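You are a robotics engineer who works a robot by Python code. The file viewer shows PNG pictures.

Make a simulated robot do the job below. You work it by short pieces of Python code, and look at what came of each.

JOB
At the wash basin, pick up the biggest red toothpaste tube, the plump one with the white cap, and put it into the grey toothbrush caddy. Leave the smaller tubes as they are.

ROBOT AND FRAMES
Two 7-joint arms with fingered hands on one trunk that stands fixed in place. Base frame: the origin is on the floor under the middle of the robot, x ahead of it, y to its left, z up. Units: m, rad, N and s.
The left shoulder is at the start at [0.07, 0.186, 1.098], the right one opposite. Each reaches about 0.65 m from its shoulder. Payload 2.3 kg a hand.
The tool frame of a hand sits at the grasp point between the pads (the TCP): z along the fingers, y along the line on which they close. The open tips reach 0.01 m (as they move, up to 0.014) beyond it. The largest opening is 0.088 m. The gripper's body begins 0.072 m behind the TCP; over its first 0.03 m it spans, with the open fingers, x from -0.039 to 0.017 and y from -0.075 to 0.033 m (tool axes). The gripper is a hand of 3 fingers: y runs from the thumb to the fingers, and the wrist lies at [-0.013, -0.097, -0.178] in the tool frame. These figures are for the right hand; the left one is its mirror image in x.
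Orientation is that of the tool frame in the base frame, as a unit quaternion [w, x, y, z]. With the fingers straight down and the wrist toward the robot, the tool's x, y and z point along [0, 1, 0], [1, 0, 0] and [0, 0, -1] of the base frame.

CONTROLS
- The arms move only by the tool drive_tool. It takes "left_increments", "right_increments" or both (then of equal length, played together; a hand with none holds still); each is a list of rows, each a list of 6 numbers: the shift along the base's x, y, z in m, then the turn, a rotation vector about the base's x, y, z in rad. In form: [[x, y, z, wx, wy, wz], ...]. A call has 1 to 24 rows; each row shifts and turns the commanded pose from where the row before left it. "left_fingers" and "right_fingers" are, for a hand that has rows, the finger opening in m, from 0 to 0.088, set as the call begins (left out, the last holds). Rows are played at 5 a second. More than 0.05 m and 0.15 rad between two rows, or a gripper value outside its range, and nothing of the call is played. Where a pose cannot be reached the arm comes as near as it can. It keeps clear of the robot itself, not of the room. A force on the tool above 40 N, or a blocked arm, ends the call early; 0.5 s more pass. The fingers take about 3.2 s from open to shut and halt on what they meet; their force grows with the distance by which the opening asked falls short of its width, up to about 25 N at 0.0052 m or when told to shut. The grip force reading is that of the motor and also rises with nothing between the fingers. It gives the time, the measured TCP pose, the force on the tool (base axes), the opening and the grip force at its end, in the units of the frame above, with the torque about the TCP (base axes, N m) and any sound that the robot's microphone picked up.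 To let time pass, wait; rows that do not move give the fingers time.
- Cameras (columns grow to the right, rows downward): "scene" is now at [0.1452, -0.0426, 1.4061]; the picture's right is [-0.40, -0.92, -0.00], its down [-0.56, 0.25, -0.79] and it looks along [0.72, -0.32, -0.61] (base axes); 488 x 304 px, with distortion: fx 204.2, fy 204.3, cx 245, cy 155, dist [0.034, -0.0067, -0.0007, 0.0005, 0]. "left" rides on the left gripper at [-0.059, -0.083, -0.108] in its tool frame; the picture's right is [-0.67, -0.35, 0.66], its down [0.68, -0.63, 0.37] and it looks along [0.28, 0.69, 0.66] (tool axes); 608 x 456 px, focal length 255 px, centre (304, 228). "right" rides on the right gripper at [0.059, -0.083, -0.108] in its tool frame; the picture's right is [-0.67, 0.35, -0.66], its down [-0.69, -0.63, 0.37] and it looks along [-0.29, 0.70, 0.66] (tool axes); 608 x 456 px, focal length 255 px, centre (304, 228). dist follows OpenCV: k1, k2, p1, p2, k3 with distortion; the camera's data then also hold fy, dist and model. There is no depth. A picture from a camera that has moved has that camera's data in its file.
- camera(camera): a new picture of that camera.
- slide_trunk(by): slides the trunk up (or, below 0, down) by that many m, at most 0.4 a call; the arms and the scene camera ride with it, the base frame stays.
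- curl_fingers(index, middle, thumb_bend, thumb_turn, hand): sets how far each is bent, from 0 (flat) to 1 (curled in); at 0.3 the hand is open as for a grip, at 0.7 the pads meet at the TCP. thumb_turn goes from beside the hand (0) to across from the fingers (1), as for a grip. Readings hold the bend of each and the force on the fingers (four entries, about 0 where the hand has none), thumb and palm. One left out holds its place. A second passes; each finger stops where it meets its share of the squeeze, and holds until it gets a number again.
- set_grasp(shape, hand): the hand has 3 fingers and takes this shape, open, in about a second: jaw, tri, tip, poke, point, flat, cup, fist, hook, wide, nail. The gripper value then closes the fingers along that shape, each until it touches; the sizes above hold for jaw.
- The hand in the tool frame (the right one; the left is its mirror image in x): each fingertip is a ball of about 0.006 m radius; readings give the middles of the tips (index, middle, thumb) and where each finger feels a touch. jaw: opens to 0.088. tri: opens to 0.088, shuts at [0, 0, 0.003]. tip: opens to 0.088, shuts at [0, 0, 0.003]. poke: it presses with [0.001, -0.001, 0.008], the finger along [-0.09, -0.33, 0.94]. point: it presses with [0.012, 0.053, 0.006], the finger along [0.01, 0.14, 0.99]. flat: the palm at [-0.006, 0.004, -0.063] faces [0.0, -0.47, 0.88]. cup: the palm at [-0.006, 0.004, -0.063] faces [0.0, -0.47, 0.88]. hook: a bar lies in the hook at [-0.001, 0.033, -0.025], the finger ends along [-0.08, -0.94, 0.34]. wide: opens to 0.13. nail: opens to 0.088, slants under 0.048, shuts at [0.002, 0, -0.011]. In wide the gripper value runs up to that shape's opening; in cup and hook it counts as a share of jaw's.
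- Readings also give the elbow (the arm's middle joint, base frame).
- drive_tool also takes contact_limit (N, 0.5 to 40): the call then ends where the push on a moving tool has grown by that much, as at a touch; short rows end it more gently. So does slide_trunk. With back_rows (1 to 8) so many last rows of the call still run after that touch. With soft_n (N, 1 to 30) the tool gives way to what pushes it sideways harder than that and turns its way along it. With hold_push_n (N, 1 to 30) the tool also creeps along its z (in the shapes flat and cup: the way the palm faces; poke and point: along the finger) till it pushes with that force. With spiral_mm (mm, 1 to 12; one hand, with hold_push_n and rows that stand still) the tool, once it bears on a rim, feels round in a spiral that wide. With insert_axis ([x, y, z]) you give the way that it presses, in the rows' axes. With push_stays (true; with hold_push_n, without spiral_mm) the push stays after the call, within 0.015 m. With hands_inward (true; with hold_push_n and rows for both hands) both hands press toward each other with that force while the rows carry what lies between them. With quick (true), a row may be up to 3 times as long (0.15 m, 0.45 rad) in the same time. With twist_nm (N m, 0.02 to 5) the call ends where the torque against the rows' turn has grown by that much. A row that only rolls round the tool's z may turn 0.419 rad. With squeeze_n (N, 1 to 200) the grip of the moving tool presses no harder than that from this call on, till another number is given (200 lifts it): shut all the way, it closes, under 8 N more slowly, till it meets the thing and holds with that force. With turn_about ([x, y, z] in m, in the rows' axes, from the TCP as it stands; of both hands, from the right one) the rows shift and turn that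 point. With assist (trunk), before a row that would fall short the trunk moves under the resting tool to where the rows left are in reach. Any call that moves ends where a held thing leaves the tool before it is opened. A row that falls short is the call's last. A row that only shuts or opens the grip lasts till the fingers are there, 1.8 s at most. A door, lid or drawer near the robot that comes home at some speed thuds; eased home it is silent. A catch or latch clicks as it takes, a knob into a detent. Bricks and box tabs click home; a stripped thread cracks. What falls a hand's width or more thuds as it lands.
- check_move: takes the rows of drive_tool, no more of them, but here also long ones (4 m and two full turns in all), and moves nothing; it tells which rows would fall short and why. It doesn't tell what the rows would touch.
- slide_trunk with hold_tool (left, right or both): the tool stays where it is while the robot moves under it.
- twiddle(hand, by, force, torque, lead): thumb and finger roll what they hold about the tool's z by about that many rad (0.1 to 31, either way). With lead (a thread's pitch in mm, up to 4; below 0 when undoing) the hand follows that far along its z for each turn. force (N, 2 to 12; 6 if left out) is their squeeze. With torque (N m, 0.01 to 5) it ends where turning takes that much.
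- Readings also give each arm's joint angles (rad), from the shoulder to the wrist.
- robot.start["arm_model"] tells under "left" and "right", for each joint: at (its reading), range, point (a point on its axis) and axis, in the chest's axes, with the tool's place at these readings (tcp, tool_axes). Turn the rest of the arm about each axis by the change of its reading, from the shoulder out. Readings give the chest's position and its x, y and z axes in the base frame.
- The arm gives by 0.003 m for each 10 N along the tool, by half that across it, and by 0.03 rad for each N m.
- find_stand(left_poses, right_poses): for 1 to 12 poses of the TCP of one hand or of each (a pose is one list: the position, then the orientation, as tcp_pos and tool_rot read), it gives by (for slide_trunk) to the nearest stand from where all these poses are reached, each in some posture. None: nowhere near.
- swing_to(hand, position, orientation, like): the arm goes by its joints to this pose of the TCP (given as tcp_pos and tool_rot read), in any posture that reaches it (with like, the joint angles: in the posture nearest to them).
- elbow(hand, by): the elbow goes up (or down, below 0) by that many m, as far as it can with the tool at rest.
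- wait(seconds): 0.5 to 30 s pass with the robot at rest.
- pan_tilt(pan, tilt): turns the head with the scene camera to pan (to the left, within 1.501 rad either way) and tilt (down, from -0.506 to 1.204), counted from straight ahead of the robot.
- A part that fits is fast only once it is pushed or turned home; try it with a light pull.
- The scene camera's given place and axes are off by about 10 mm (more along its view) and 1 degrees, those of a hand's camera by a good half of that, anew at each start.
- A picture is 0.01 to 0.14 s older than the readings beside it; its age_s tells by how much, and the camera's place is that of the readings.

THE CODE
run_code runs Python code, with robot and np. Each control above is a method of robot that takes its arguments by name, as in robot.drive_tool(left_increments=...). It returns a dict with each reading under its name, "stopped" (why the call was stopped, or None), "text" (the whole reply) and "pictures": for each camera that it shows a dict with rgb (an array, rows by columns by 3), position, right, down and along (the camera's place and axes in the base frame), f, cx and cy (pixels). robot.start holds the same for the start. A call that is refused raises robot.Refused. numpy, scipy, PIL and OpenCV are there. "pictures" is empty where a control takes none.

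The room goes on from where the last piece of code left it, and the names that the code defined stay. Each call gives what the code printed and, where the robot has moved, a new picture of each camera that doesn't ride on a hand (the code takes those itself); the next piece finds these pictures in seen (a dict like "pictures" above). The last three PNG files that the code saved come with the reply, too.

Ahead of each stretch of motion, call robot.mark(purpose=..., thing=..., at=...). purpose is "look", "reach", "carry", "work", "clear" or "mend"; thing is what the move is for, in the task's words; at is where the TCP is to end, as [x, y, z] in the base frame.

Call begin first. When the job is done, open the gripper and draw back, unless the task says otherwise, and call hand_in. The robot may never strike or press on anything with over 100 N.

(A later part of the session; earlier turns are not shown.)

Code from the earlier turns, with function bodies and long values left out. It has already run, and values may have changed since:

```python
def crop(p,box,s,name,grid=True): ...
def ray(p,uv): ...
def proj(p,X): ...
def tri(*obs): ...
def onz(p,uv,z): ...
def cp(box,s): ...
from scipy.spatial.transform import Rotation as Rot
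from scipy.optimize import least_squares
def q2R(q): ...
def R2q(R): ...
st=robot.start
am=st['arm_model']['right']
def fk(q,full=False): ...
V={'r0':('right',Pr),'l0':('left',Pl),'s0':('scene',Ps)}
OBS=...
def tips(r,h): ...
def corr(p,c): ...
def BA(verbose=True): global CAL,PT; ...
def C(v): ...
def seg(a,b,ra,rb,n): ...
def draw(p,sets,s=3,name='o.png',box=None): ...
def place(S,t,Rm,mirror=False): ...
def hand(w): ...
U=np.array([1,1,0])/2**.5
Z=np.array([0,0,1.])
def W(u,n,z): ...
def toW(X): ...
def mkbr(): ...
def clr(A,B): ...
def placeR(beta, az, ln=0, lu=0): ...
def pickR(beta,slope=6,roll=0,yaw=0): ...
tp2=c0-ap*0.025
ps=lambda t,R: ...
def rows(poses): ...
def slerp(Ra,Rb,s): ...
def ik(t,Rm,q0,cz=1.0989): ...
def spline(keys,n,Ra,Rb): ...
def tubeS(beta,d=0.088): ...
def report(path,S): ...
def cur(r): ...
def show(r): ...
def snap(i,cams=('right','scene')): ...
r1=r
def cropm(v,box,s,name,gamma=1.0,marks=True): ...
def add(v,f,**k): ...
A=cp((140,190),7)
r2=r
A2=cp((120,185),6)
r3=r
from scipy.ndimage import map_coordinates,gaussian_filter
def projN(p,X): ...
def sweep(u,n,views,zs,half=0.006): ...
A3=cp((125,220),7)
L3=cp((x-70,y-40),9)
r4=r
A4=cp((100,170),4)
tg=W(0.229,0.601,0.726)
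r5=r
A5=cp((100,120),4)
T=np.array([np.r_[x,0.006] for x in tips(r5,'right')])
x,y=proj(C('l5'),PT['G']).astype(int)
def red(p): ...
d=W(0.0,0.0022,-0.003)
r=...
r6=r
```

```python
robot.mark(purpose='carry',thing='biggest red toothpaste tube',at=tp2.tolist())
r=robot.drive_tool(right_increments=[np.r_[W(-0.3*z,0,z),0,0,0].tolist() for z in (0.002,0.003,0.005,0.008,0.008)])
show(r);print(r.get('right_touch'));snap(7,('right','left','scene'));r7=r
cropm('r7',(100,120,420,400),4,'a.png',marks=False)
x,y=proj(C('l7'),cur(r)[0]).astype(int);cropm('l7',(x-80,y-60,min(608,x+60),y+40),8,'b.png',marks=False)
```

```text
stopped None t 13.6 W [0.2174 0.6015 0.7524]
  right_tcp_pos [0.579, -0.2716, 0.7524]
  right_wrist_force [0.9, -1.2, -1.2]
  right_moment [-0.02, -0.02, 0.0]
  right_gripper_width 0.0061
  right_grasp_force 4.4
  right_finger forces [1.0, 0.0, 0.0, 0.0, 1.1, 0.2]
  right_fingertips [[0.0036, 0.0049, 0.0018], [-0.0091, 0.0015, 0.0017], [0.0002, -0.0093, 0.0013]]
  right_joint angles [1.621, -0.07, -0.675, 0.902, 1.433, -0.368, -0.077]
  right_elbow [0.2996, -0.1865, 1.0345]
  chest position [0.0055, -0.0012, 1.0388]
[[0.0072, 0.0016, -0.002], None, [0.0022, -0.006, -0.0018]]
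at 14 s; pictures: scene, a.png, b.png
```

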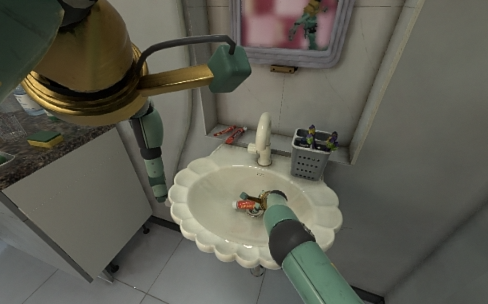

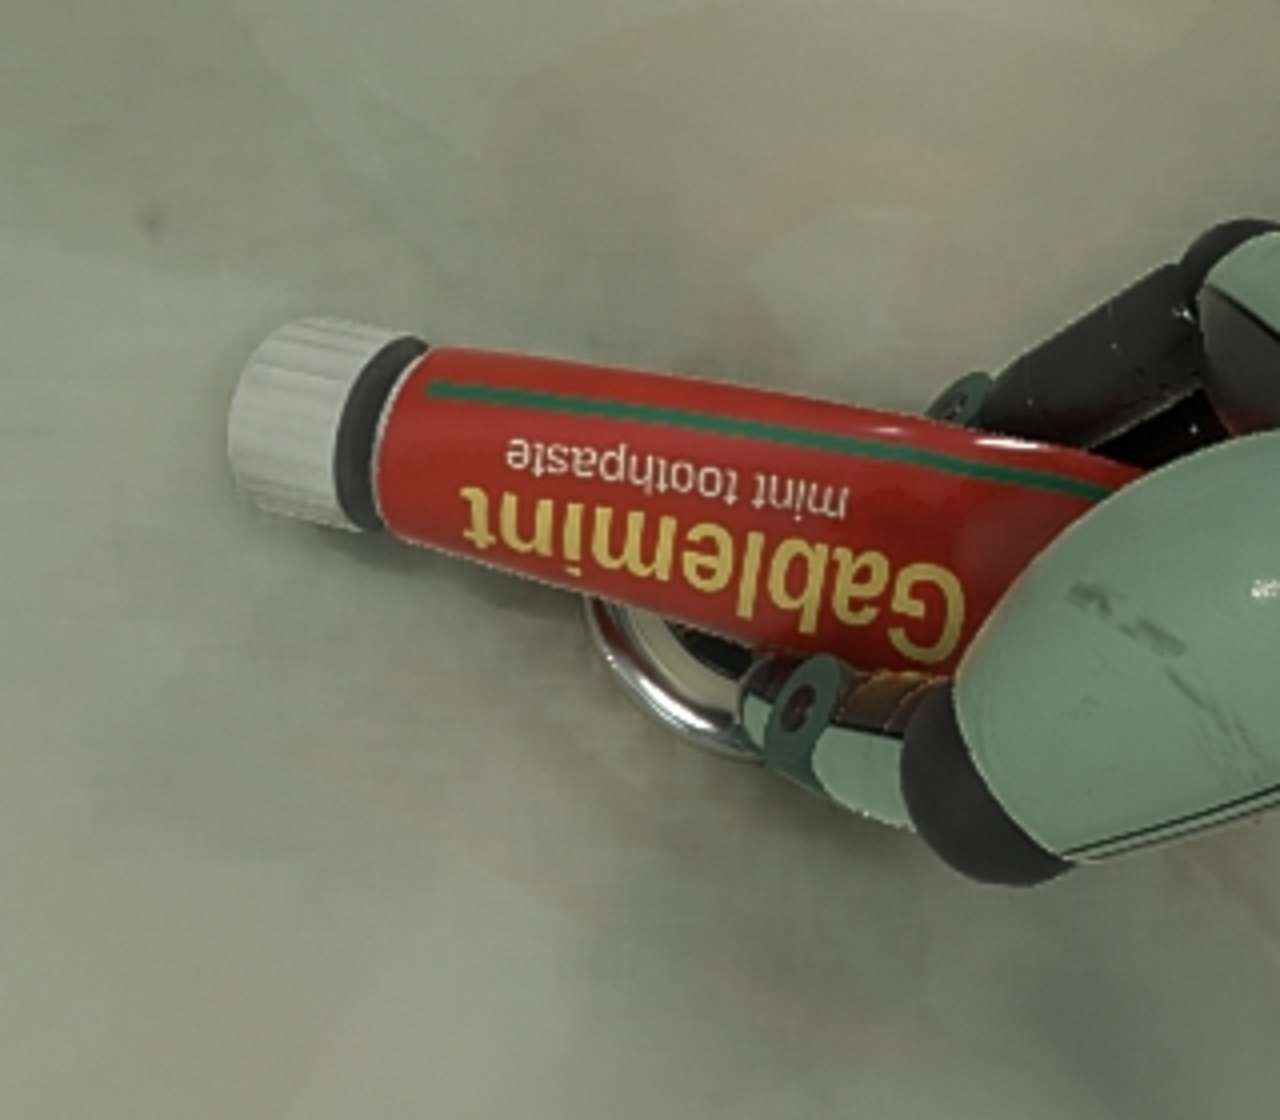

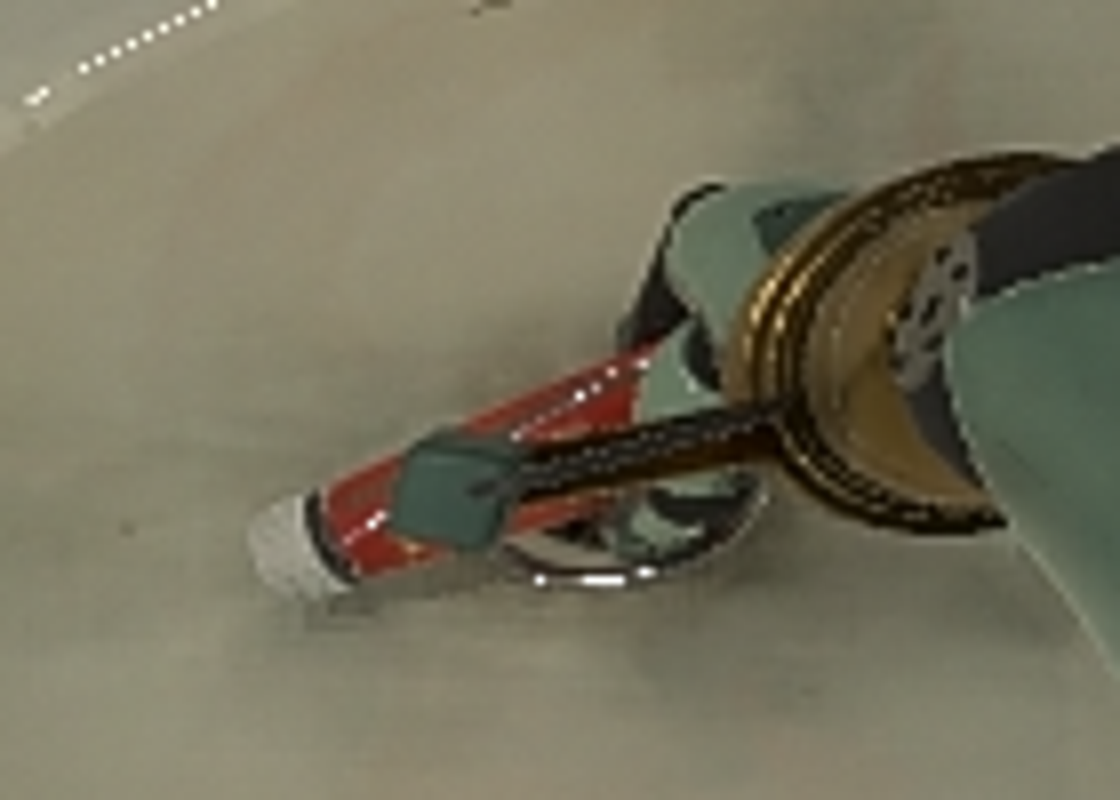

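```python
L7=cp((x-80,y-60),8)
F={ 'cap':dict(r3=A3(213,226),r4=A4(322,238),r5=A5(369,346),r6=A5(336,368),r7=A5(330,424),l3=L3(207,388),l7=L7(297,545),r1=A(175,277)),
 't':dict(r3=A3(390,340),r4=A4(476,322),r5=A5(546,437),r6=A5(507,476),r7=A5(481,533)),
 'idot':dict(r3=A3(455,429),r4=A4(531,391),r5=A5(609,510),r6=A5(582,550),r7=A5(575,571)),
 'e':dict(r3=A3(607,483),r4=A4(655,425),r5=A5(746,551),r6=A5(727,577),r7=A5(707,562)),
 'G':dict(r3=A3(778,645),r4=A4(780,552),r5=A5(881,700),r6=A5(903,692),r7=A5(928,613),l3=L3(636,374),r1=A(295,538)),
 'e2':dict(r4=A4(542,285),r5=A5(618,402),r6=A5(586,411),r7=A5(518,454)),
 'm2':dict(r3=A3(745,492),r4=A4(747,432),r5=A5(840,568),r6=A5(853,550),r7=A5(834,502)),
 'ltop':dict(r3=A3(607,551),r4=A4(652,485),r5=A5(749,622),r6=A5(742,641),r7=A5(745,615)),
 'gF':dict(r3=A3(277,343),r4=A4(387,324),r5=A5(449,439),r6=A5(412,491)),
 'gB':dict(r6=A5(507,340),r7=A5(426,388)),
 'cF':dict(r2=A2(819,1126),r4=A4(1015,834),r5=A5(1155,1014),r6=A5(1161,980),l3=L3(920,431),r1=A(304,715))}
fn=list(F);CC={v:C(v) for v in V}
Xi=np.array([onz(CC['r5' if 'r5' in F[n] else 'r6'],F[n].get('r5',F[n]['r6']),0.737) for n in fn]);O0=W(0.23,0.603,0.728)
def tf(p,X): return Rot.from_rotvec(p[3:]).apply(X-O0)+O0+p[:3]
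def res(x):
    X=x[12:].reshape(-1,3);o=[]
    for n,Xn in zip(fn,X):
        for v,uv in F[n].items():
            Y=tf(x[:6],Xn) if v[1]=='6' else tf(x[6:12],Xn) if v[1]=='7' else Xn
            o.append(proj(CC[v],Y)-uv)
    return np.concatenate(o)
s=least_squares(res,np.r_[0,0,0,-U*0.4,0,0,0.03,-U*0.9,Xi.ravel()],x_scale=0.01);print(s.cost)
TX=dict(zip(fn,s.x[12:].reshape(-1,3)))
for n in fn:print(n,toW(TX[n]))
for k,p,rr in (('6',s.x[:6],r6),('7',s.x[6:12],r7)):
    t,Rm=cur(rr);print(k,np.degrees(toW(p[3:])),toW(tips(rr,'right')))
    for n,X in dict(cap=TX['cap'],ax23=O0,front23=W(0.23,0.5865,0.7305),back23=W(0.23,0.6195,0.7255),front21=W(0.21,0.584,0.728),back21=W(0.21,0.621,0.722),cF=TX['cF'],cB=PT['crimpB']).items(): Y=tf(p,X);print('  ',n,toW(Y),Rm.T@(Y-t))
```

```text
18.666398613186303
cap [0.2994 0.605  0.737 ]
t [0.2714 0.6012 0.7444]
idot [0.26   0.5971 0.742 ]
e [0.2428 0.6019 0.7396]
G [0.2168 0.5972 0.7312]
e2 [0.2671 0.6124 0.7417]
m2 [0.2298 0.6111 0.7329]
ltop [0.2383 0.5947 0.7381]
gF [0.2813 0.5952 0.7431]
gB [0.2806 0.6167 0.7398]
cF [0.1709 0.5775 0.7287]
6 [-29.1983  -2.7862   2.4381] [[0.2334 0.616  0.7247]
 [0.2208 0.6144 0.7182]
 [0.2301 0.5826 0.7267]]
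   cap [0.2982 0.601  0.7398] [ 0.0695 -0.0052  0.0155]
   ax23 [0.2286 0.6056 0.735 ] [ 0.004   0.0015 -0.0081]
   front23 [0.2278 0.59   0.7291] [ 0.     -0.0134 -0.0016]
   back23 [0.2293 0.6212 0.7408] [ 0.008   0.0164 -0.0145]
   front21 [0.2076 0.5896 0.7269] [-0.0194 -0.0131 -0.0075]
   back21 [0.2093 0.6248 0.7396] [-0.0106  0.0205 -0.0216]
   cF [0.1683 0.5847 0.7266] [-0.0559 -0.017  -0.0224]
   cB [0.1712 0.6249 0.7408] [-0.0452  0.0214 -0.0378]
7 [-71.0394 -15.6203  13.8067] [[0.2213 0.6064 0.7517]
 [0.2096 0.6023 0.7471]
 [0.2183 0.5921 0.7523]]
   cap [0.2905 0.5979 0.752 ] [ 0.0668 -0.0051  0.0296]
   ax23 [0.2238 0.6081 0.7706] [ 0.0135  0.0045 -0.0147]
   front23 [0.2186 0.6006 0.7566] [ 0.0028 -0.0013 -0.0033]
   back23 [0.229  0.6155 0.7846] [ 0.0242  0.0104 -0.0261]
   front21 [0.1988 0.6029 0.7603] [-0.0139  0.001  -0.0146]
   back21 [0.2104 0.6199 0.7915] [ 0.01    0.0145 -0.0401]
   cF [0.1599 0.6014 0.7677] [-0.0468 -0.0004 -0.0366]
   cB [0.174  0.6212 0.8029] [-0.0189  0.0153 -0.065 ]
at 14 s; pictures: none, as the robot has not moved
```

```python
tm=W(0.214,0.601,0.742);Rm2=pickR(15,0,-1,0)
t,Rm=cur(r7)
pa=spline([[*toW(t),0],[*toW(tm),1]],4,Rm,Rm2)
report(pa,hand(0.02))
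robot.mark(purpose='mend',thing='biggest red toothpaste tube',at=tm.tolist())
r=robot.drive_tool(right_increments=rows(pa))
show(r);print(r.get('right_touch'));snap(8,('right',));r8=r
cropm('r8',(100,120,420,400),3,'a.png',marks=False)
if r['stopped'] is None:
    r=robot.drive_tool(right_increments=[[0]*6]*2,right_fingers=0.017)
    show(r);print(r.get('right_touch'));snap(9,('right','left','scene'));r9=r
    cropm('r9',(100,150,420,430),4,'b.png',marks=False)
    x,y=proj(C('l9'),cur(r)[0]).astype(int);cropm('l9',(x-80,y-60,min(608,x+60),y+40),8,'c.png',marks=False);L9=cp((x-80,y-60),8)
```

```text
[0.217 0.601 0.752] wr [0.137 0.52  0.92 ] 0.404 [0.15, 0.09, 0.089, 0.066]
[0.217 0.601 0.75 ] wr [0.142 0.515 0.918] 0.403 [0.156, 0.092, 0.093, 0.063]
[0.216 0.601 0.747] wr [0.146 0.51  0.915] 0.401 [0.163, 0.094, 0.096, 0.06]
[0.215 0.601 0.745] wr [0.151 0.506 0.912] 0.4 [0.169, 0.096, 0.098, 0.056]
[0.214 0.601 0.742] wr [0.155 0.501 0.909] 0.399 [0.176, 0.098, 0.1, 0.052]
stopped None t 14.8 W [0.215  0.6006 0.7419]
  right_tcp_pos [0.5767, -0.2727, 0.7419]
  right_wrist_force [-0.1, -0.4, -0.2]
  right_moment [-0.01, 0.0, 0.04]
  right_gripper_width 0.0041
  right_grasp_force 4.4
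  right_finger forces [0.9, 0.0, 0.0, 0.0, 1.0, 0.0]
  right_fingertips [[0.0045, 0.0033, 0.0019], [-0.0089, 0.0004, 0.0021], [0.0008, -0.0085, 0.001]]
  right_joint angles [1.567, -0.187, -0.787, 0.935, 1.339, -0.265, 0.044]
  right_elbow [0.298, -0.1624, 1.0216]
  chest position [0.0054, -0.0009, 1.0388]
[[0.0053, 0.0015, -0.0028], None, [0.0026, -0.004, -0.0033]]

stopped None t 16.1 W [0.215  0.6006 0.7421]
  right_tcp_pos [0.5767, -0.2727, 0.7421]
  right_wrist_force [0.6, 0.3, 0.6]
  right_moment [-0.02, -0.02, 0.02]
  right_gripper_width 0.0177
  right_grasp_force 0.0
  right_finger forces [0.1, 0.0, 0.0, 0.0, 0.0, 0.0]
  right_fingertips [[0.005, 0.0141, 0.0034], [-0.009, 0.0145, 0.0026], [-0.0003, -0.0175, 0.0014]]
  right_joint angles [1.569, -0.187, -0.787, 0.935, 1.339, -0.265, 0.042]
  right_elbow [0.298, -0.1624, 1.0216]
  chest position [0.0053, -0.0009, 1.0388]
None
at 16 s; pictures: scene, a.png, b.png, c.png
```

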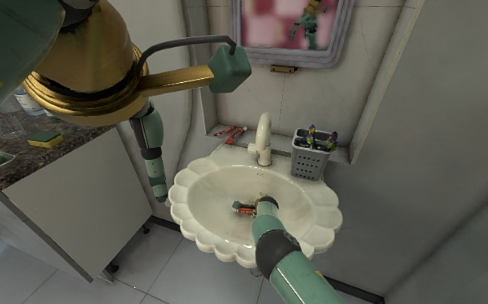

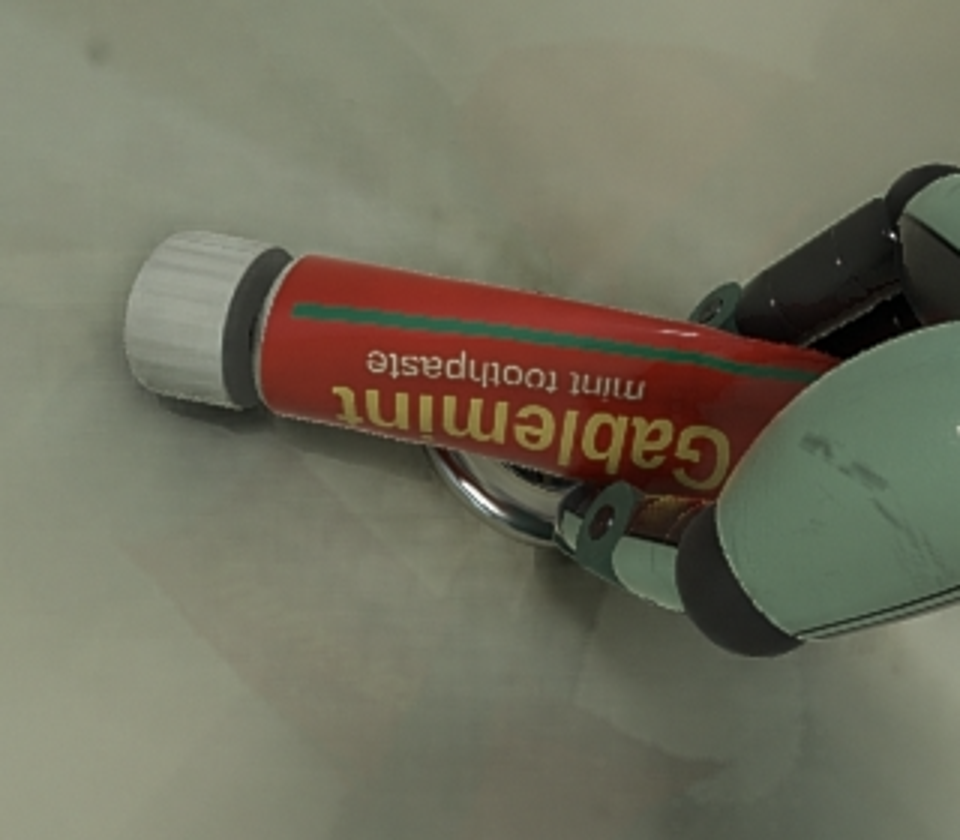

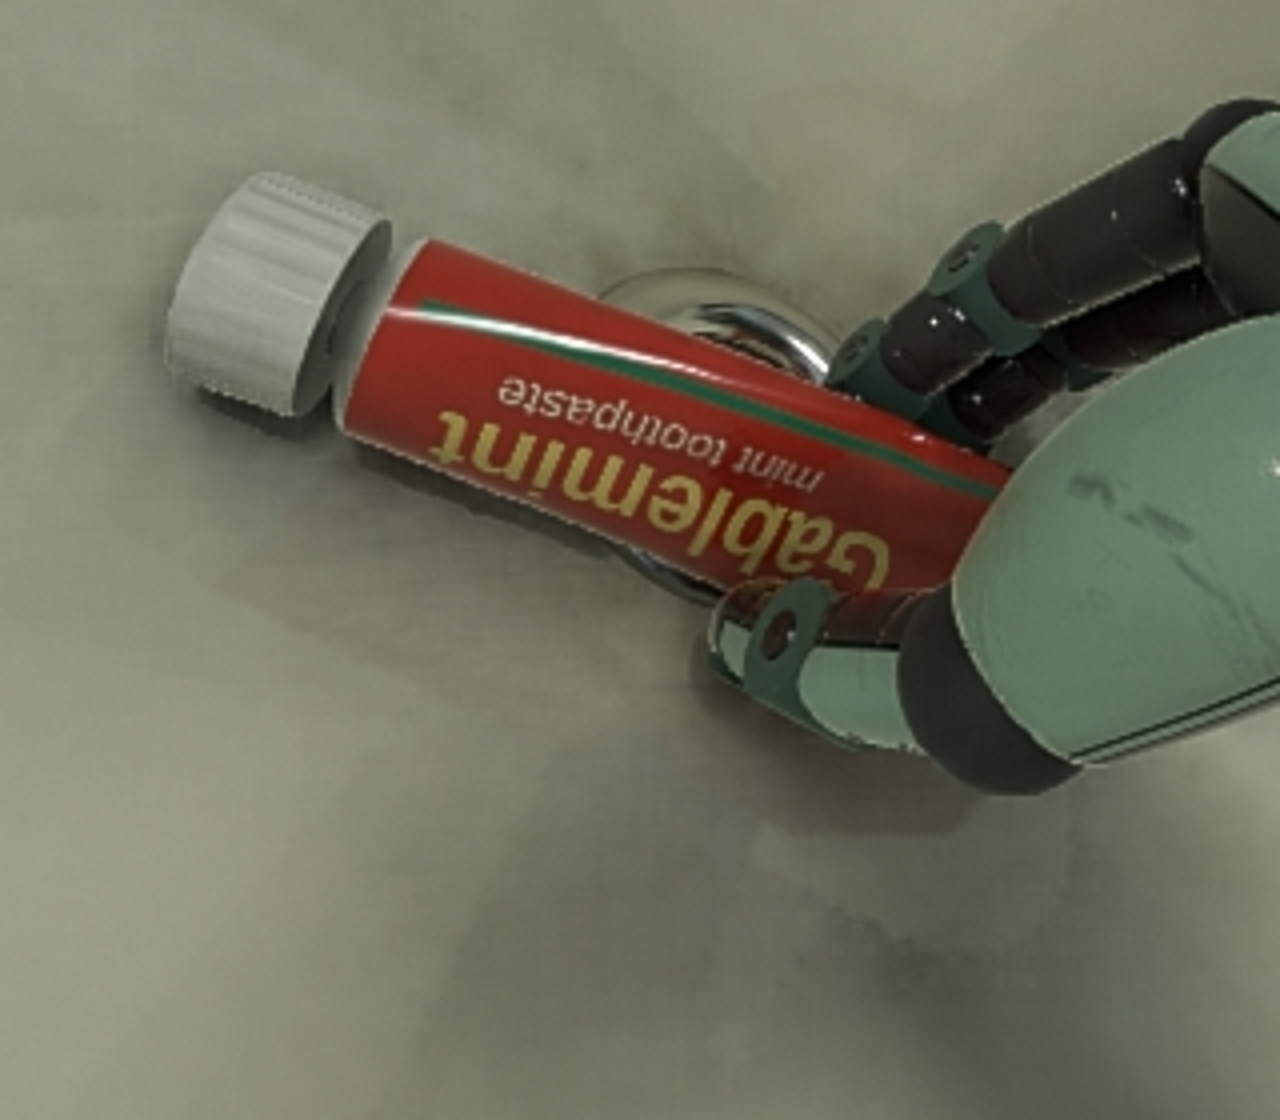

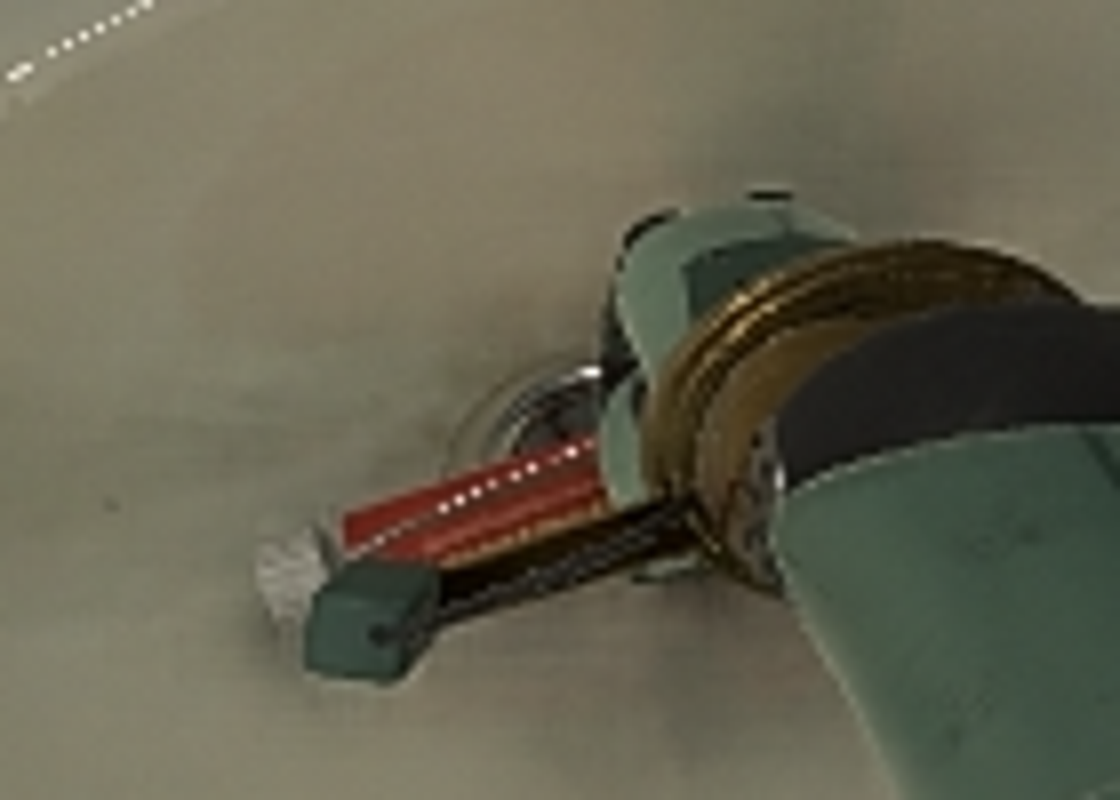

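```python
A9=cp((100,150),4)
AXP=dict(cap=TX['cap'],ax23=W(0.23,0.603,0.7275),ax215=W(0.215,0.6025,0.7255),ax20=W(0.2,0.602,0.7235),front215=W(0.215,0.585,0.728),back215=W(0.215,0.6205,0.7225),cF=TX['cF'],cB=PT['crimpB'])
def pnp(obs,p0,rr):
    Cv={v:C(v) for v in obs}
    s=least_squares(lambda p:np.concatenate([proj(Cv[v],tf(p,TX[n]))-uv for v in obs for n,uv in obs[v].items()]),p0,x_scale=0.01)
    t,Rm=cur(rr);print('cost',s.cost,np.degrees(toW(s.x[3:])))
    for n,X in AXP.items(): Y=tf(s.x,X);print('  ',n,toW(Y),Rm.T@(Y-t))
    return s.x
p9=pnp({'r9':dict(cap=A9(278,294),t=A9(450,446),idot=A9(541,496),e=A9(673,508),G=A9(857,563),e2=A9(515,390),m2=A9(803,478),gB=A9(421,304),ltop=A9(695,558))},np.r_[0,0,0.01,-U*1.2],r9)
print(toW(tips(r9,'right')))
```

```text
cost 4.885303640857178 [-80.0112  -2.4267   8.8881]
   cap [0.2909 0.5897 0.739 ] [ 0.0723 -0.0116  0.0231]
   ax23 [0.2226 0.6045 0.7439] [0.0079 0.0039 0.0004]
   ax215 [0.2078 0.6077 0.7449] [-0.0061  0.0072 -0.0045]
   ax20 [0.193  0.6108 0.7459] [-0.0201  0.0105 -0.0093]
   front215 [0.2053 0.6023 0.7282] [-0.013   0.0016  0.0108]
   back215 [0.2104 0.6136 0.7619] [ 0.001   0.0133 -0.0201]
   cF [0.1607 0.6041 0.7263] [-0.0565  0.0037  0.0007]
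   cB [0.1676 0.618  0.7662] [-0.0391  0.0182 -0.0356]
[[0.2206 0.6148 0.7404]
 [0.2069 0.6151 0.7374]
 [0.2152 0.5831 0.7404]]
at 16 s; pictures: none, as the robot has not moved
```

```python
d=W(-0.002,0.002,0.001)
robot.mark(purpose='mend',thing='biggest red toothpaste tube',at=(cur(r9)[0]+d).tolist())
r=robot.drive_tool(right_increments=[np.r_[d*f,0,0,0.04*f].tolist() for f in (1,0,0,0,0,0)],right_fingers=0.0,squeeze_n=14)
show(r);print(r.get('right_touch'),r['right_bend'],r.get('right_mean force'));snap('A',('right',));rA=r
cropm('rA',(100,150,420,430),4,'b.png',marks=False)
```

```text
stopped None t 17.4 W [0.2132 0.6022 0.7432]
  right_tcp_pos [0.5766, -0.2751, 0.7432]
  right_wrist_force [0.0, 0.0, 0.5]
  right_moment [-0.01, -0.01, -0.02]
  right_gripper_width 0.006
  right_grasp_force 14.0
  right_finger forces [9.1, 3.1, 0.0, 0.0, 12.2, 0.0]
  right_fingertips [[0.0046, 0.0073, 0.0032], [-0.0083, 0.0089, 0.0031], [0.0, -0.0098, 0.002]]
  right_joint angles [1.595, -0.14, -0.714, 0.934, 1.367, -0.255, -0.099]
  right_elbow [0.2989, -0.172, 1.0256]
  chest position [0.0051, -0.0008, 1.0388]
[[0.0055, 0.004, 0.004], [-0.0088, 0.005, 0.0026], [-0.0002, -0.0073, 0.0031]] [0.68, 0.68, 0.67, 1.0] [0.09, 0.25, 0.29]
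at 17 s; pictures: scene, b.png
```

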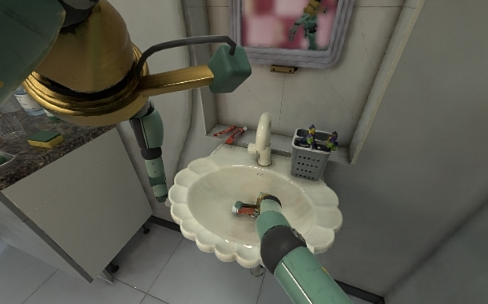

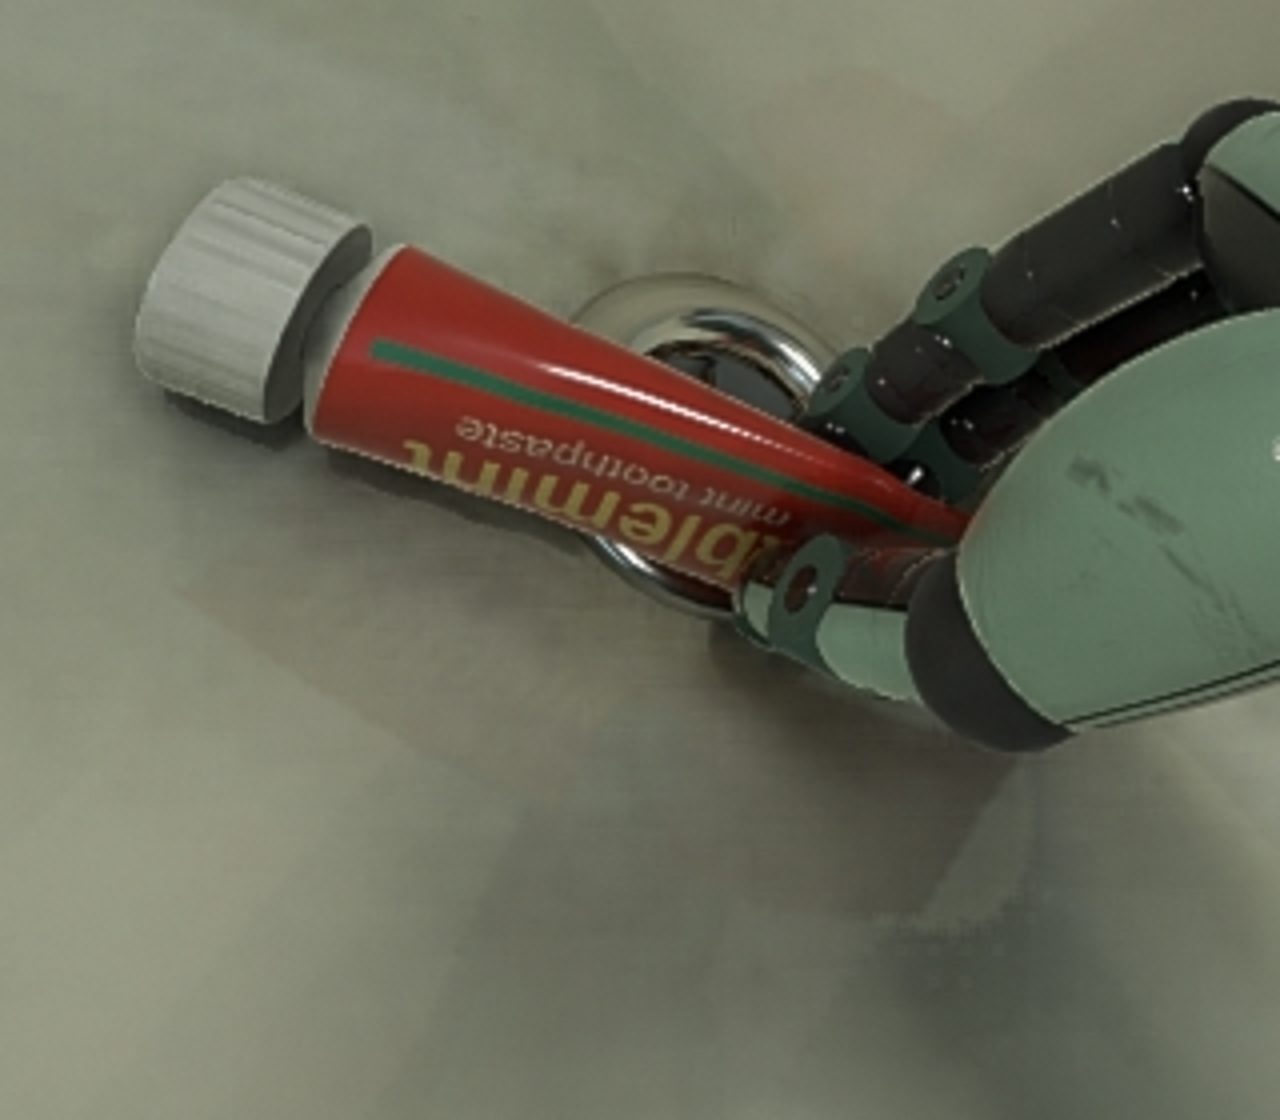

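```python
pA=pnp({'rA':dict(cap=A9(254,301),e=A9(646,525),e2=A9(473,429),m2=A9(770,515),gB=A9(372,349),ltop=A9(669,560))},p9,rA)
t,Rm=cur(rA);report([(t+Z*0.075,Rm)],np.r_[hand(0.01),tubeS(0.3)])
robot.mark(purpose='carry',thing='biggest red toothpaste tube',at=tp2.tolist())
r=robot.slide_trunk(by=0.075)
show(r);print(r.get('right_touch'));snap('B',('right','left','scene'));rB=r
cropm('rB',(100,150,420,430),4,'b.png',marks=False)
x,y=proj(C('lB'),cur(r)[0]).astype(int);cropm('lB',(x-80,y-60,min(608,x+60),y+40),8,'c.png',marks=False);LB=cp((x-80,y-60),8)
```

```text
cost 4.099957379811264 [-99.7128   1.1252   8.3945]
   cap [0.2897 0.5873 0.7383] [ 0.073  -0.0123  0.025 ]
   ax23 [0.2218 0.6036 0.744 ] [0.0085 0.0017 0.0015]
   ax215 [0.2071 0.6071 0.7451] [-0.0055  0.0046 -0.0035]
   ax20 [0.1925 0.6106 0.7463] [-0.0195  0.0076 -0.0085]
   front215 [0.2057 0.6077 0.7275] [-0.0116  0.005   0.0131]
   back215 [0.2087 0.6069 0.7633] [ 0.0009  0.0047 -0.0206]
   cF [0.1614 0.6125 0.7239] [-0.0554  0.0082  0.0049]
   cB [0.166  0.6121 0.7664] [-0.0397  0.0084 -0.0349]
[0.213 0.602 0.818] wr [0.15  0.505 0.985] 0.399 [0.133, 0.06, 0.053, 0.071]
stopped the arm was blocked (trunk on the other arm, left, 1.13 m up); the commanded pose is now the measured one t 18.6 W [0.2123 0.6031 0.7815]
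  right_tcp_pos [0.5766, -0.2763, 0.7815]
  right_wrist_force [0.7, 0.1, 0.1]
  right_moment [-0.03, 0.0, -0.01]
  right_gripper_width 0.0057
  right_grasp_force 14.3
  right_finger forces [9.7, 3.7, 0.0, 0.0, 12.8, 0.1]
  right_fingertips [[0.0067, 0.007, 0.0031], [-0.0099, 0.0081, 0.0015], [-0.0007, -0.0111, 0.003]]
  right_joint angles [1.609, -0.154, -0.735, 0.955, 1.401, -0.271, -0.122]
  right_elbow [0.2987, -0.1667, 1.0614]
  chest position [0.0054, -0.0009, 1.0721]
[[0.0068, 0.0045, 0.0034], [-0.01, 0.0046, 0.0021], [0.0, -0.0072, 0.0034]]
at 19 s; hardest press of base, trunk or arm so far: 78 N; pictures: scene, b.png, c.png
```

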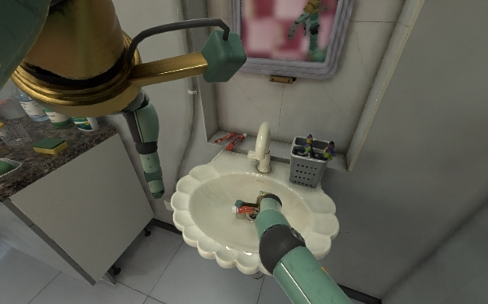

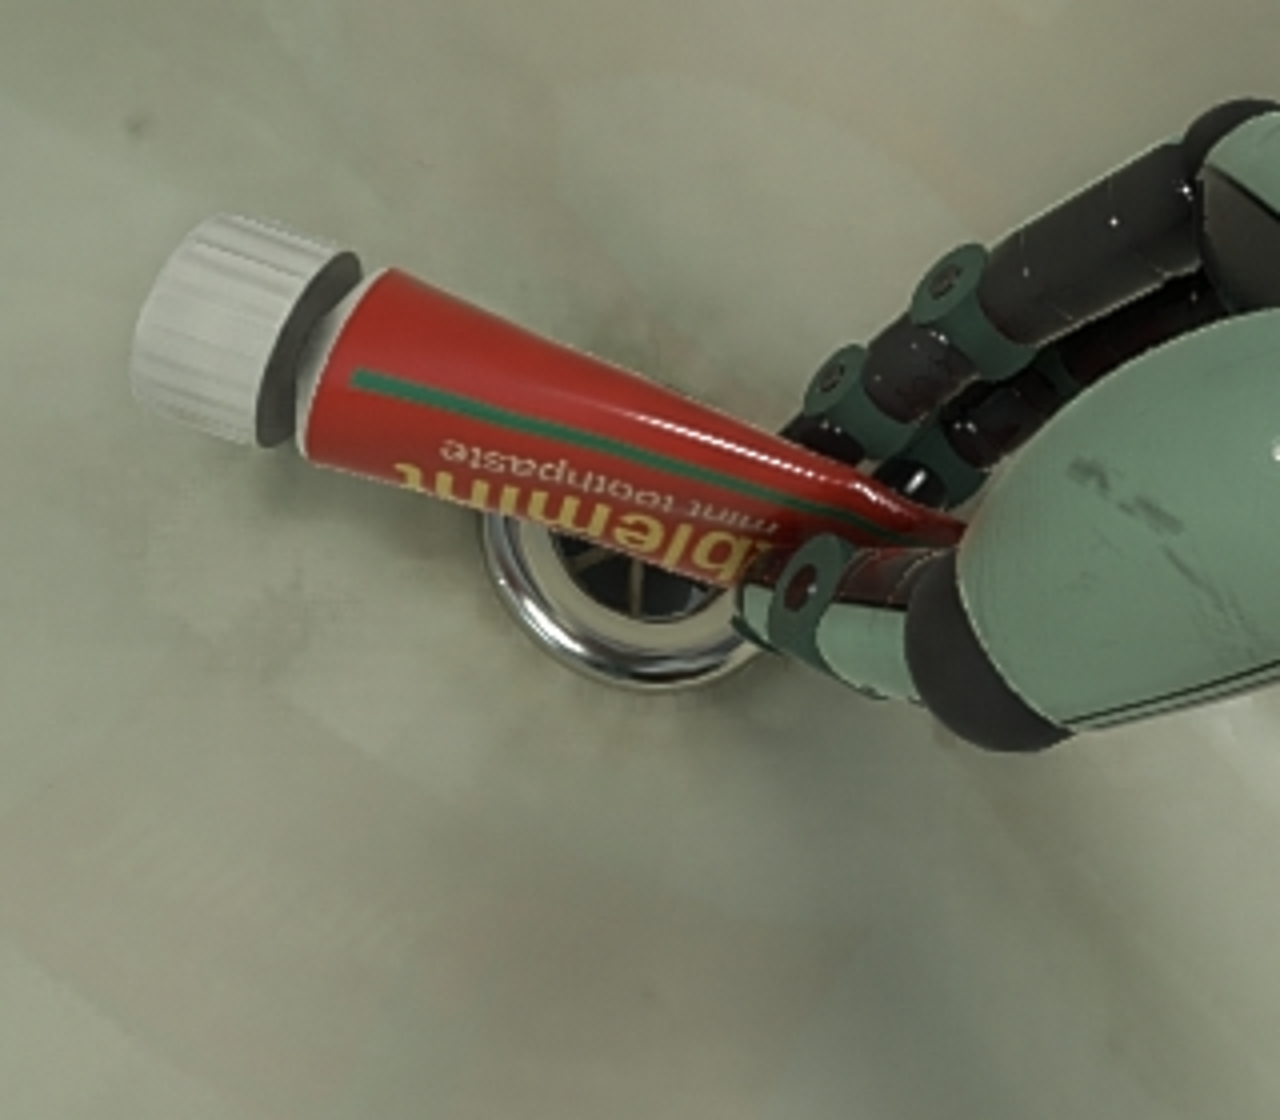

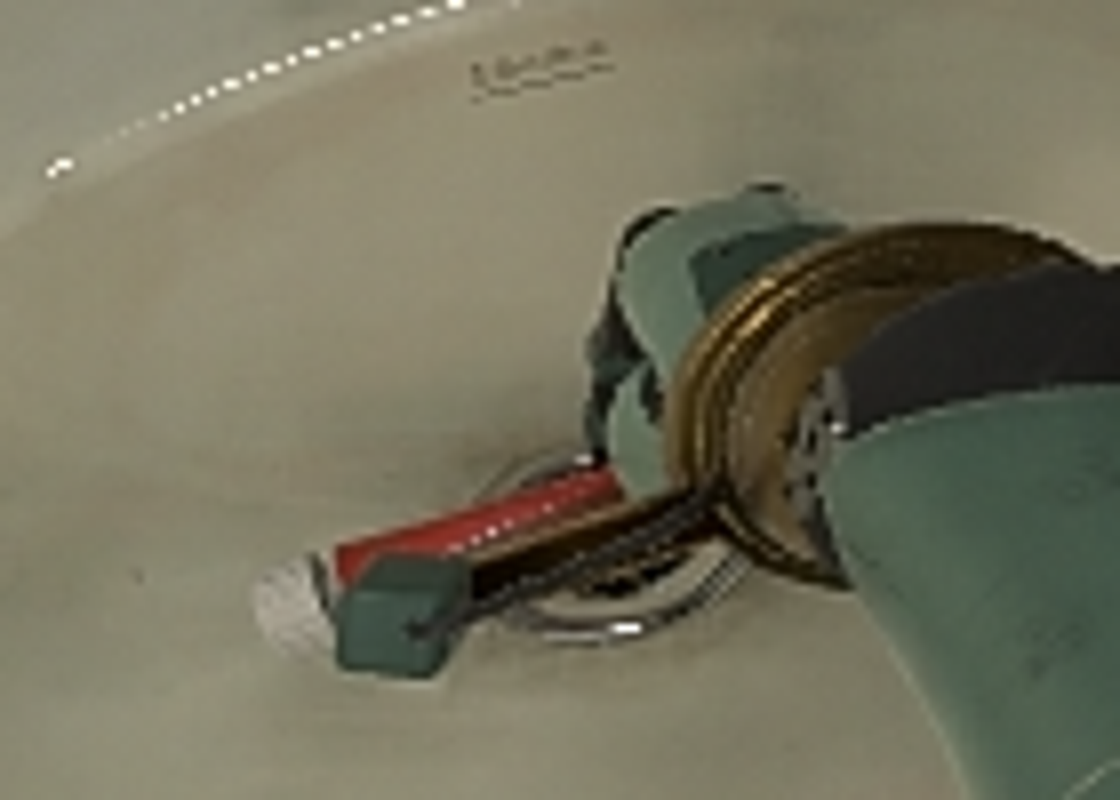

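```python
print(rB['text'])
for n,rr in dict(st=st,r1=r1,r2=r2,r3=r3,r4=r4,r6=r6,r7=r7,r9=r9,rA=rA,rB=rB).items(): print(n,rr['left_joint angles'],np.array(rr['left_elbow'])-rr['chest position'],np.array(rr['left_tcp_pos'])-rr['chest position'])
```

```text
t: 18.6
left_tcp_pos: [0.4012, -0.0275, 1.2153]
left_tool_rot: [-0.001, 0.706, 0.709, -0.003]
left_wrist_force: [0.2, 0.5, 0.4]
left_moment: [-0.01, 0.03, 0.01]
left_gripper_width: 0.0875
left_grasp_force: 0.1
left_shape: jaw
left_bend: [0.3, 0.3, 0.3, 0.97]
left_finger forces: [0.0, 0.0, 0.0, 0.0, 0.0, 0.0]
left_fingertips: [[-0.0056, 0.0488, 0.0023], [0.0087, 0.0495, 0.0036], [0.0, -0.0502, 0.0017]]
left_joint angles: [2.56, -0.309, 1.401, 0.328, 1.939, 1.792, -2.484]
left_elbow: [0.1875, 0.0944, 1.2444]
right_tcp_pos: [0.5766, -0.2763, 0.7815]
right_tool_rot: [-0.047, 0.909, 0.395, 0.125]
right_wrist_force: [0.7, 0.1, 0.1]
right_moment: [-0.03, 0.0, -0.01]
right_gripper_width: 0.0057
right_grasp_force: 14.3
right_shape: jaw
right_bend: [0.69, 0.69, 0.67, 1.0]
right_finger forces: [9.7, 3.7, 0.0, 0.0, 12.8, 0.1]
right_fingertips: [[0.0067, 0.007, 0.0031], [-0.0099, 0.0081, 0.0015], [-0.0007, -0.0111, 0.003]]
right_touch: [[0.0068, 0.0045, 0.0034], [-0.01, 0.0046, 0.0021], [0.0, -0.0072, 0.0034]]
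right_joint angles: [1.609, -0.154, -0.735, 0.955, 1.401, -0.271, -0.122]
right_elbow: [0.2987, -0.1667, 1.0614]
the left upper arm leant on something, up to 85 N
trunk travel left (down, up): [-0.629, 0.211]
chest position: [0.0054, -0.0009, 1.0721]
chest axes: [[1.0, 0.0, -0.0056], [0.0, 1.0, 0.0016], [0.0056, -0.0016, 1.0]]
head pan, tilt: [-0.412, 0.656]
hardest press of base, trunk or arm so far: 78 N
stops so far: 1
stopped: the arm was blocked (trunk on the other arm, left, 1.13 m up); the commanded pose is now the measured one
st [2.552, -0.244, 1.445, 0.48, 1.906, 1.763, -2.405] [0.1892 0.1106 0.1786] [ 0.3966 -0.0272  0.1371]
r1 [2.555, -0.25, 1.445, 0.471, 1.906, 1.768, -2.409] [0.1867 0.1071 0.1762] [ 0.3949 -0.0282  0.1364]
r2 [2.559, -0.244, 1.447, 0.485, 1.908, 1.766, -2.4] [0.1871 0.1063 0.1773] [ 0.3946 -0.028   0.1372]
r3 [2.56, -0.25, 1.433, 0.476, 1.92, 1.763, -2.403] [0.1882 0.108  0.1801] [ 0.3938 -0.0256  0.1391]
r4 [2.562, -0.239, 1.435, 0.497, 1.92, 1.761, -2.395] [0.183  0.1122 0.1803] [ 0.3928 -0.0262  0.1389]
r6 [2.559, -0.243, 1.433, 0.49, 1.92, 1.759, -2.398] [0.188  0.1092 0.18  ] [ 0.3933 -0.0282  0.1372]
r7 [2.562, -0.241, 1.435, 0.496, 1.92, 1.761, -2.395] [0.1857 0.1093 0.1773] [ 0.3928 -0.0288  0.1382]
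r9 [2.56, -0.241, 1.435, 0.496, 1.92, 1.761, -2.395] [0.1859 0.109  0.1773] [ 0.3929 -0.0289  0.1381]
rA [2.56, -0.241, 1.435, 0.494, 1.92, 1.759, -2.395] [0.1875 0.1101 0.1779] [ 0.393  -0.029   0.1381]
rB [2.56, -0.309, 1.401, 0.328, 1.939, 1.792, -2.484] [0.1821 0.0953 0.1723] [ 0.3958 -0.0266  0.1432]
at 19 s; hardest press of base, trunk or arm so far: 78 N; pictures: none, as the robot has not moved
```

```python
amR=am;am=st['arm_model']['left']
tl_,Rl_=np.array(rB['left_tcp_pos']),q2R(rB['left_tool_rot'])
Cx=np.array(st['chest axes']).T
for d in ([0,0.09,-0.03],[-0.02,0.09,-0.02],[0,0.09,0]):
    q=np.array(rB['left_joint angles']);p,Rq=fk(q);tb=np.array([0.0033,-0.0026,1.0721])+Cx@p
    for s in (0.1,0.3,0.6,1):
        q,e=ik(tb+np.array(d)*s,Cx@Rq,q,1.0721);print(d,s,q.round(2),fk(q,True)[2][3])
    print(robot.check_move(left_increments=[list(np.array(d)/6)+[0,0,0]]*6)['text'])
am=amR
```

```text
[0, 0.09, -0.03] 0.1 [ 2.57 -0.18  1.41  0.56  1.95  1.75 -2.38] [0.1876 0.1252 0.1844]
[0, 0.09, -0.03] 0.3 [ 2.58 -0.04  1.41  0.8   1.95  1.7  -2.3 ] [0.1897 0.1574 0.1911]
[0, 0.09, -0.03] 0.6 [ 2.59  0.12  1.41  1.02  1.95  1.66 -2.25] [0.19   0.1939 0.1933]
[0, 0.09, -0.03] 1 [ 2.59  0.3   1.39  1.23  1.93  1.63 -2.22] [0.1876 0.2341 0.1894]
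every row is in reach
left fingertips at the last pose, as now bent (base frame): [[0.446, 0.059, 1.182], [0.447, 0.073, 1.181], [0.347, 0.064, 1.183]]
[-0.02, 0.09, -0.02] 0.1 [ 2.58 -0.18  1.41  0.57  1.95  1.75 -2.38] [0.1867 0.1259 0.1852]
[-0.02, 0.09, -0.02] 0.3 [ 2.6  -0.03  1.42  0.81  1.96  1.72 -2.29] [0.1867 0.1588 0.1932]
[-0.02, 0.09, -0.02] 0.6 [ 2.62  0.13  1.42  1.04  1.96  1.69 -2.23] [0.1839 0.1961 0.1969]
[-0.02, 0.09, -0.02] 1 [ 2.64  0.31  1.41  1.26  1.96  1.67 -2.2 ] [0.1776 0.2374 0.1947]
every row is in reach
left fingertips at the last pose, as now bent (base frame): [[0.426, 0.059, 1.192], [0.427, 0.073, 1.191], [0.327, 0.064, 1.193]]
[0, 0.09, 0] 0.1 [ 2.57 -0.21  1.41  0.5   1.95  1.76 -2.42] [0.1867 0.1193 0.1828]
[0, 0.09, 0] 0.3 [ 2.59 -0.09  1.41  0.68  1.95  1.74 -2.37] [0.188  0.1465 0.1901]
[0, 0.09, 0] 0.6 [ 2.6   0.05  1.41  0.84  1.95  1.72 -2.34] [0.1876 0.1778 0.1946]
[0, 0.09, 0] 1 [ 2.61  0.2   1.4   0.99  1.94  1.71 -2.35] [0.1849 0.2122 0.1951]
every row is in reach
left fingertips at the last pose, as now bent (base frame): [[0.446, 0.059, 1.212], [0.447, 0.073, 1.211], [0.347, 0.064, 1.213]]
at 19 s; hardest press of base, trunk or arm so far: 78 N; pictures: scene
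```

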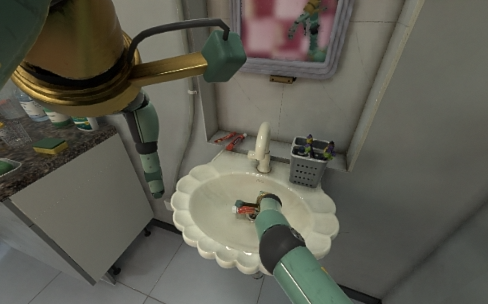

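```python
am=st['arm_model']['left']
d=np.array([0,0.04,-0.02]);yaw=-0.45
q=np.array(rB['left_joint angles']);p,Rq=fk(q);tb=np.array([0.0033,-0.0026,1.0721])+Cx@p;ey=[fk(q,True)[2][3][1]]
for s in (0.1,0.3,0.6,1):
    q,e=ik(tb+d*s,Rot.from_rotvec(Z*yaw*s).as_matrix()@Cx@Rq,q,1.0721);print(s,q.round(2),fk(q,True)[2][3]);ey.append(fk(q,True)[2][3][1])
am=amR
rw=[np.r_[d*f,0,0,yaw*f].tolist() for f in (0.08,0.14,0.2,0.22,0.2,0.16)]
c=robot.check_move(left_increments=rw)['text'];print(c)
if 'every row' in c and np.all(np.diff(ey)>0):
    robot.mark(purpose='mend',thing='idle left arm, off the trunk',at=(tl_+d).tolist())
    r=robot.drive_tool(left_increments=rw);print(r['text']);snap('C',('right','left','scene'));rC=r
    cropm('lC',(0,0,608,456),2,'a.png',marks=False);cropm('rC',(100,150,420,430),4,'b.png',marks=False)
```

```text
0.1 [ 2.57 -0.2   1.42  0.53  1.95  1.74 -2.43] [0.1879 0.1213 0.1828]
0.3 [ 2.56 -0.07  1.45  0.72  1.97  1.68 -2.43] [0.1923 0.1495 0.1879]
0.6 [ 2.53  0.06  1.49  0.9   1.98  1.61 -2.5 ] [0.1982 0.1805 0.1877]
1 [ 2.48  0.2   1.54  1.03  2.    1.55 -2.64] [0.2059 0.2123 0.1807]
every row is in reach
left fingertips at the last pose, as now bent (base frame): [[0.439, -0.011, 1.192], [0.446, 0.001, 1.191], [0.352, 0.036, 1.193]]
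t: 20.9
left_tcp_pos: [0.397, 0.0146, 1.1925]
left_tool_rot: [0.001, 0.846, 0.533, -0.002]
left_wrist_force: [-0.5, 0.2, 0.1]
left_moment: [-0.01, -0.01, 0.04]
left_gripper_width: 0.0875
left_grasp_force: 0.0
left_shape: jaw
left_bend: [0.3, 0.3, 0.3, 0.97]
left_finger forces: [0.0, 0.0, 0.0, 0.0, 0.0, 0.1]
left_fingertips: [[-0.0056, 0.0488, 0.0023], [0.0087, 0.0495, 0.0036], [0.0, -0.0502, 0.0017]]
left_joint angles: [2.492, 0.223, 1.539, 1.082, 1.998, 1.545, -2.615]
left_elbow: [0.2098, 0.2161, 1.2567]
right_tcp_pos: [0.5767, -0.2759, 0.7816]
right_tool_rot: [-0.047, 0.908, 0.396, 0.125]
right_wrist_force: [0.2, 0.0, 0.0]
right_moment: [-0.03, -0.01, -0.01]
right_gripper_width: 0.0053
right_grasp_force: 14.3
right_shape: jaw
right_bend: [0.69, 0.68, 0.67, 1.0]
right_finger forces: [10.2, 2.8, 0.1, 0.0, 12.9, 0.0]
right_fingertips: [[0.0067, 0.007, 0.0031], [-0.0086, 0.0082, 0.0033], [0.0002, -0.0113, 0.0025]]
right_touch: [[0.0063, 0.0044, 0.0036], [-0.0088, 0.0039, 0.002], [0.001, -0.0074, 0.0019]]
right_joint angles: [1.611, -0.152, -0.73, 0.958, 1.405, -0.269, -0.129]
right_elbow: [0.2981, -0.1649, 1.0635]
left joints allow a turn about the tool's z of: [0.349, -0.873]
trunk travel left (down, up): [-0.629, 0.211]
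chest position: [0.0046, 0.0002, 1.0708]
chest axes: [[1.0, 0.0, -0.0058], [0.0, 1.0, 0.0006], [0.0058, -0.0006, 1.0]]
head pan, tilt: [-0.412, 0.656]
hardest press of base, trunk or arm so far: 78 N
stops so far: 1
at 21 s; hardest press of base, trunk or arm so far: 78 N; pictures: scene, a.png, b.png
```

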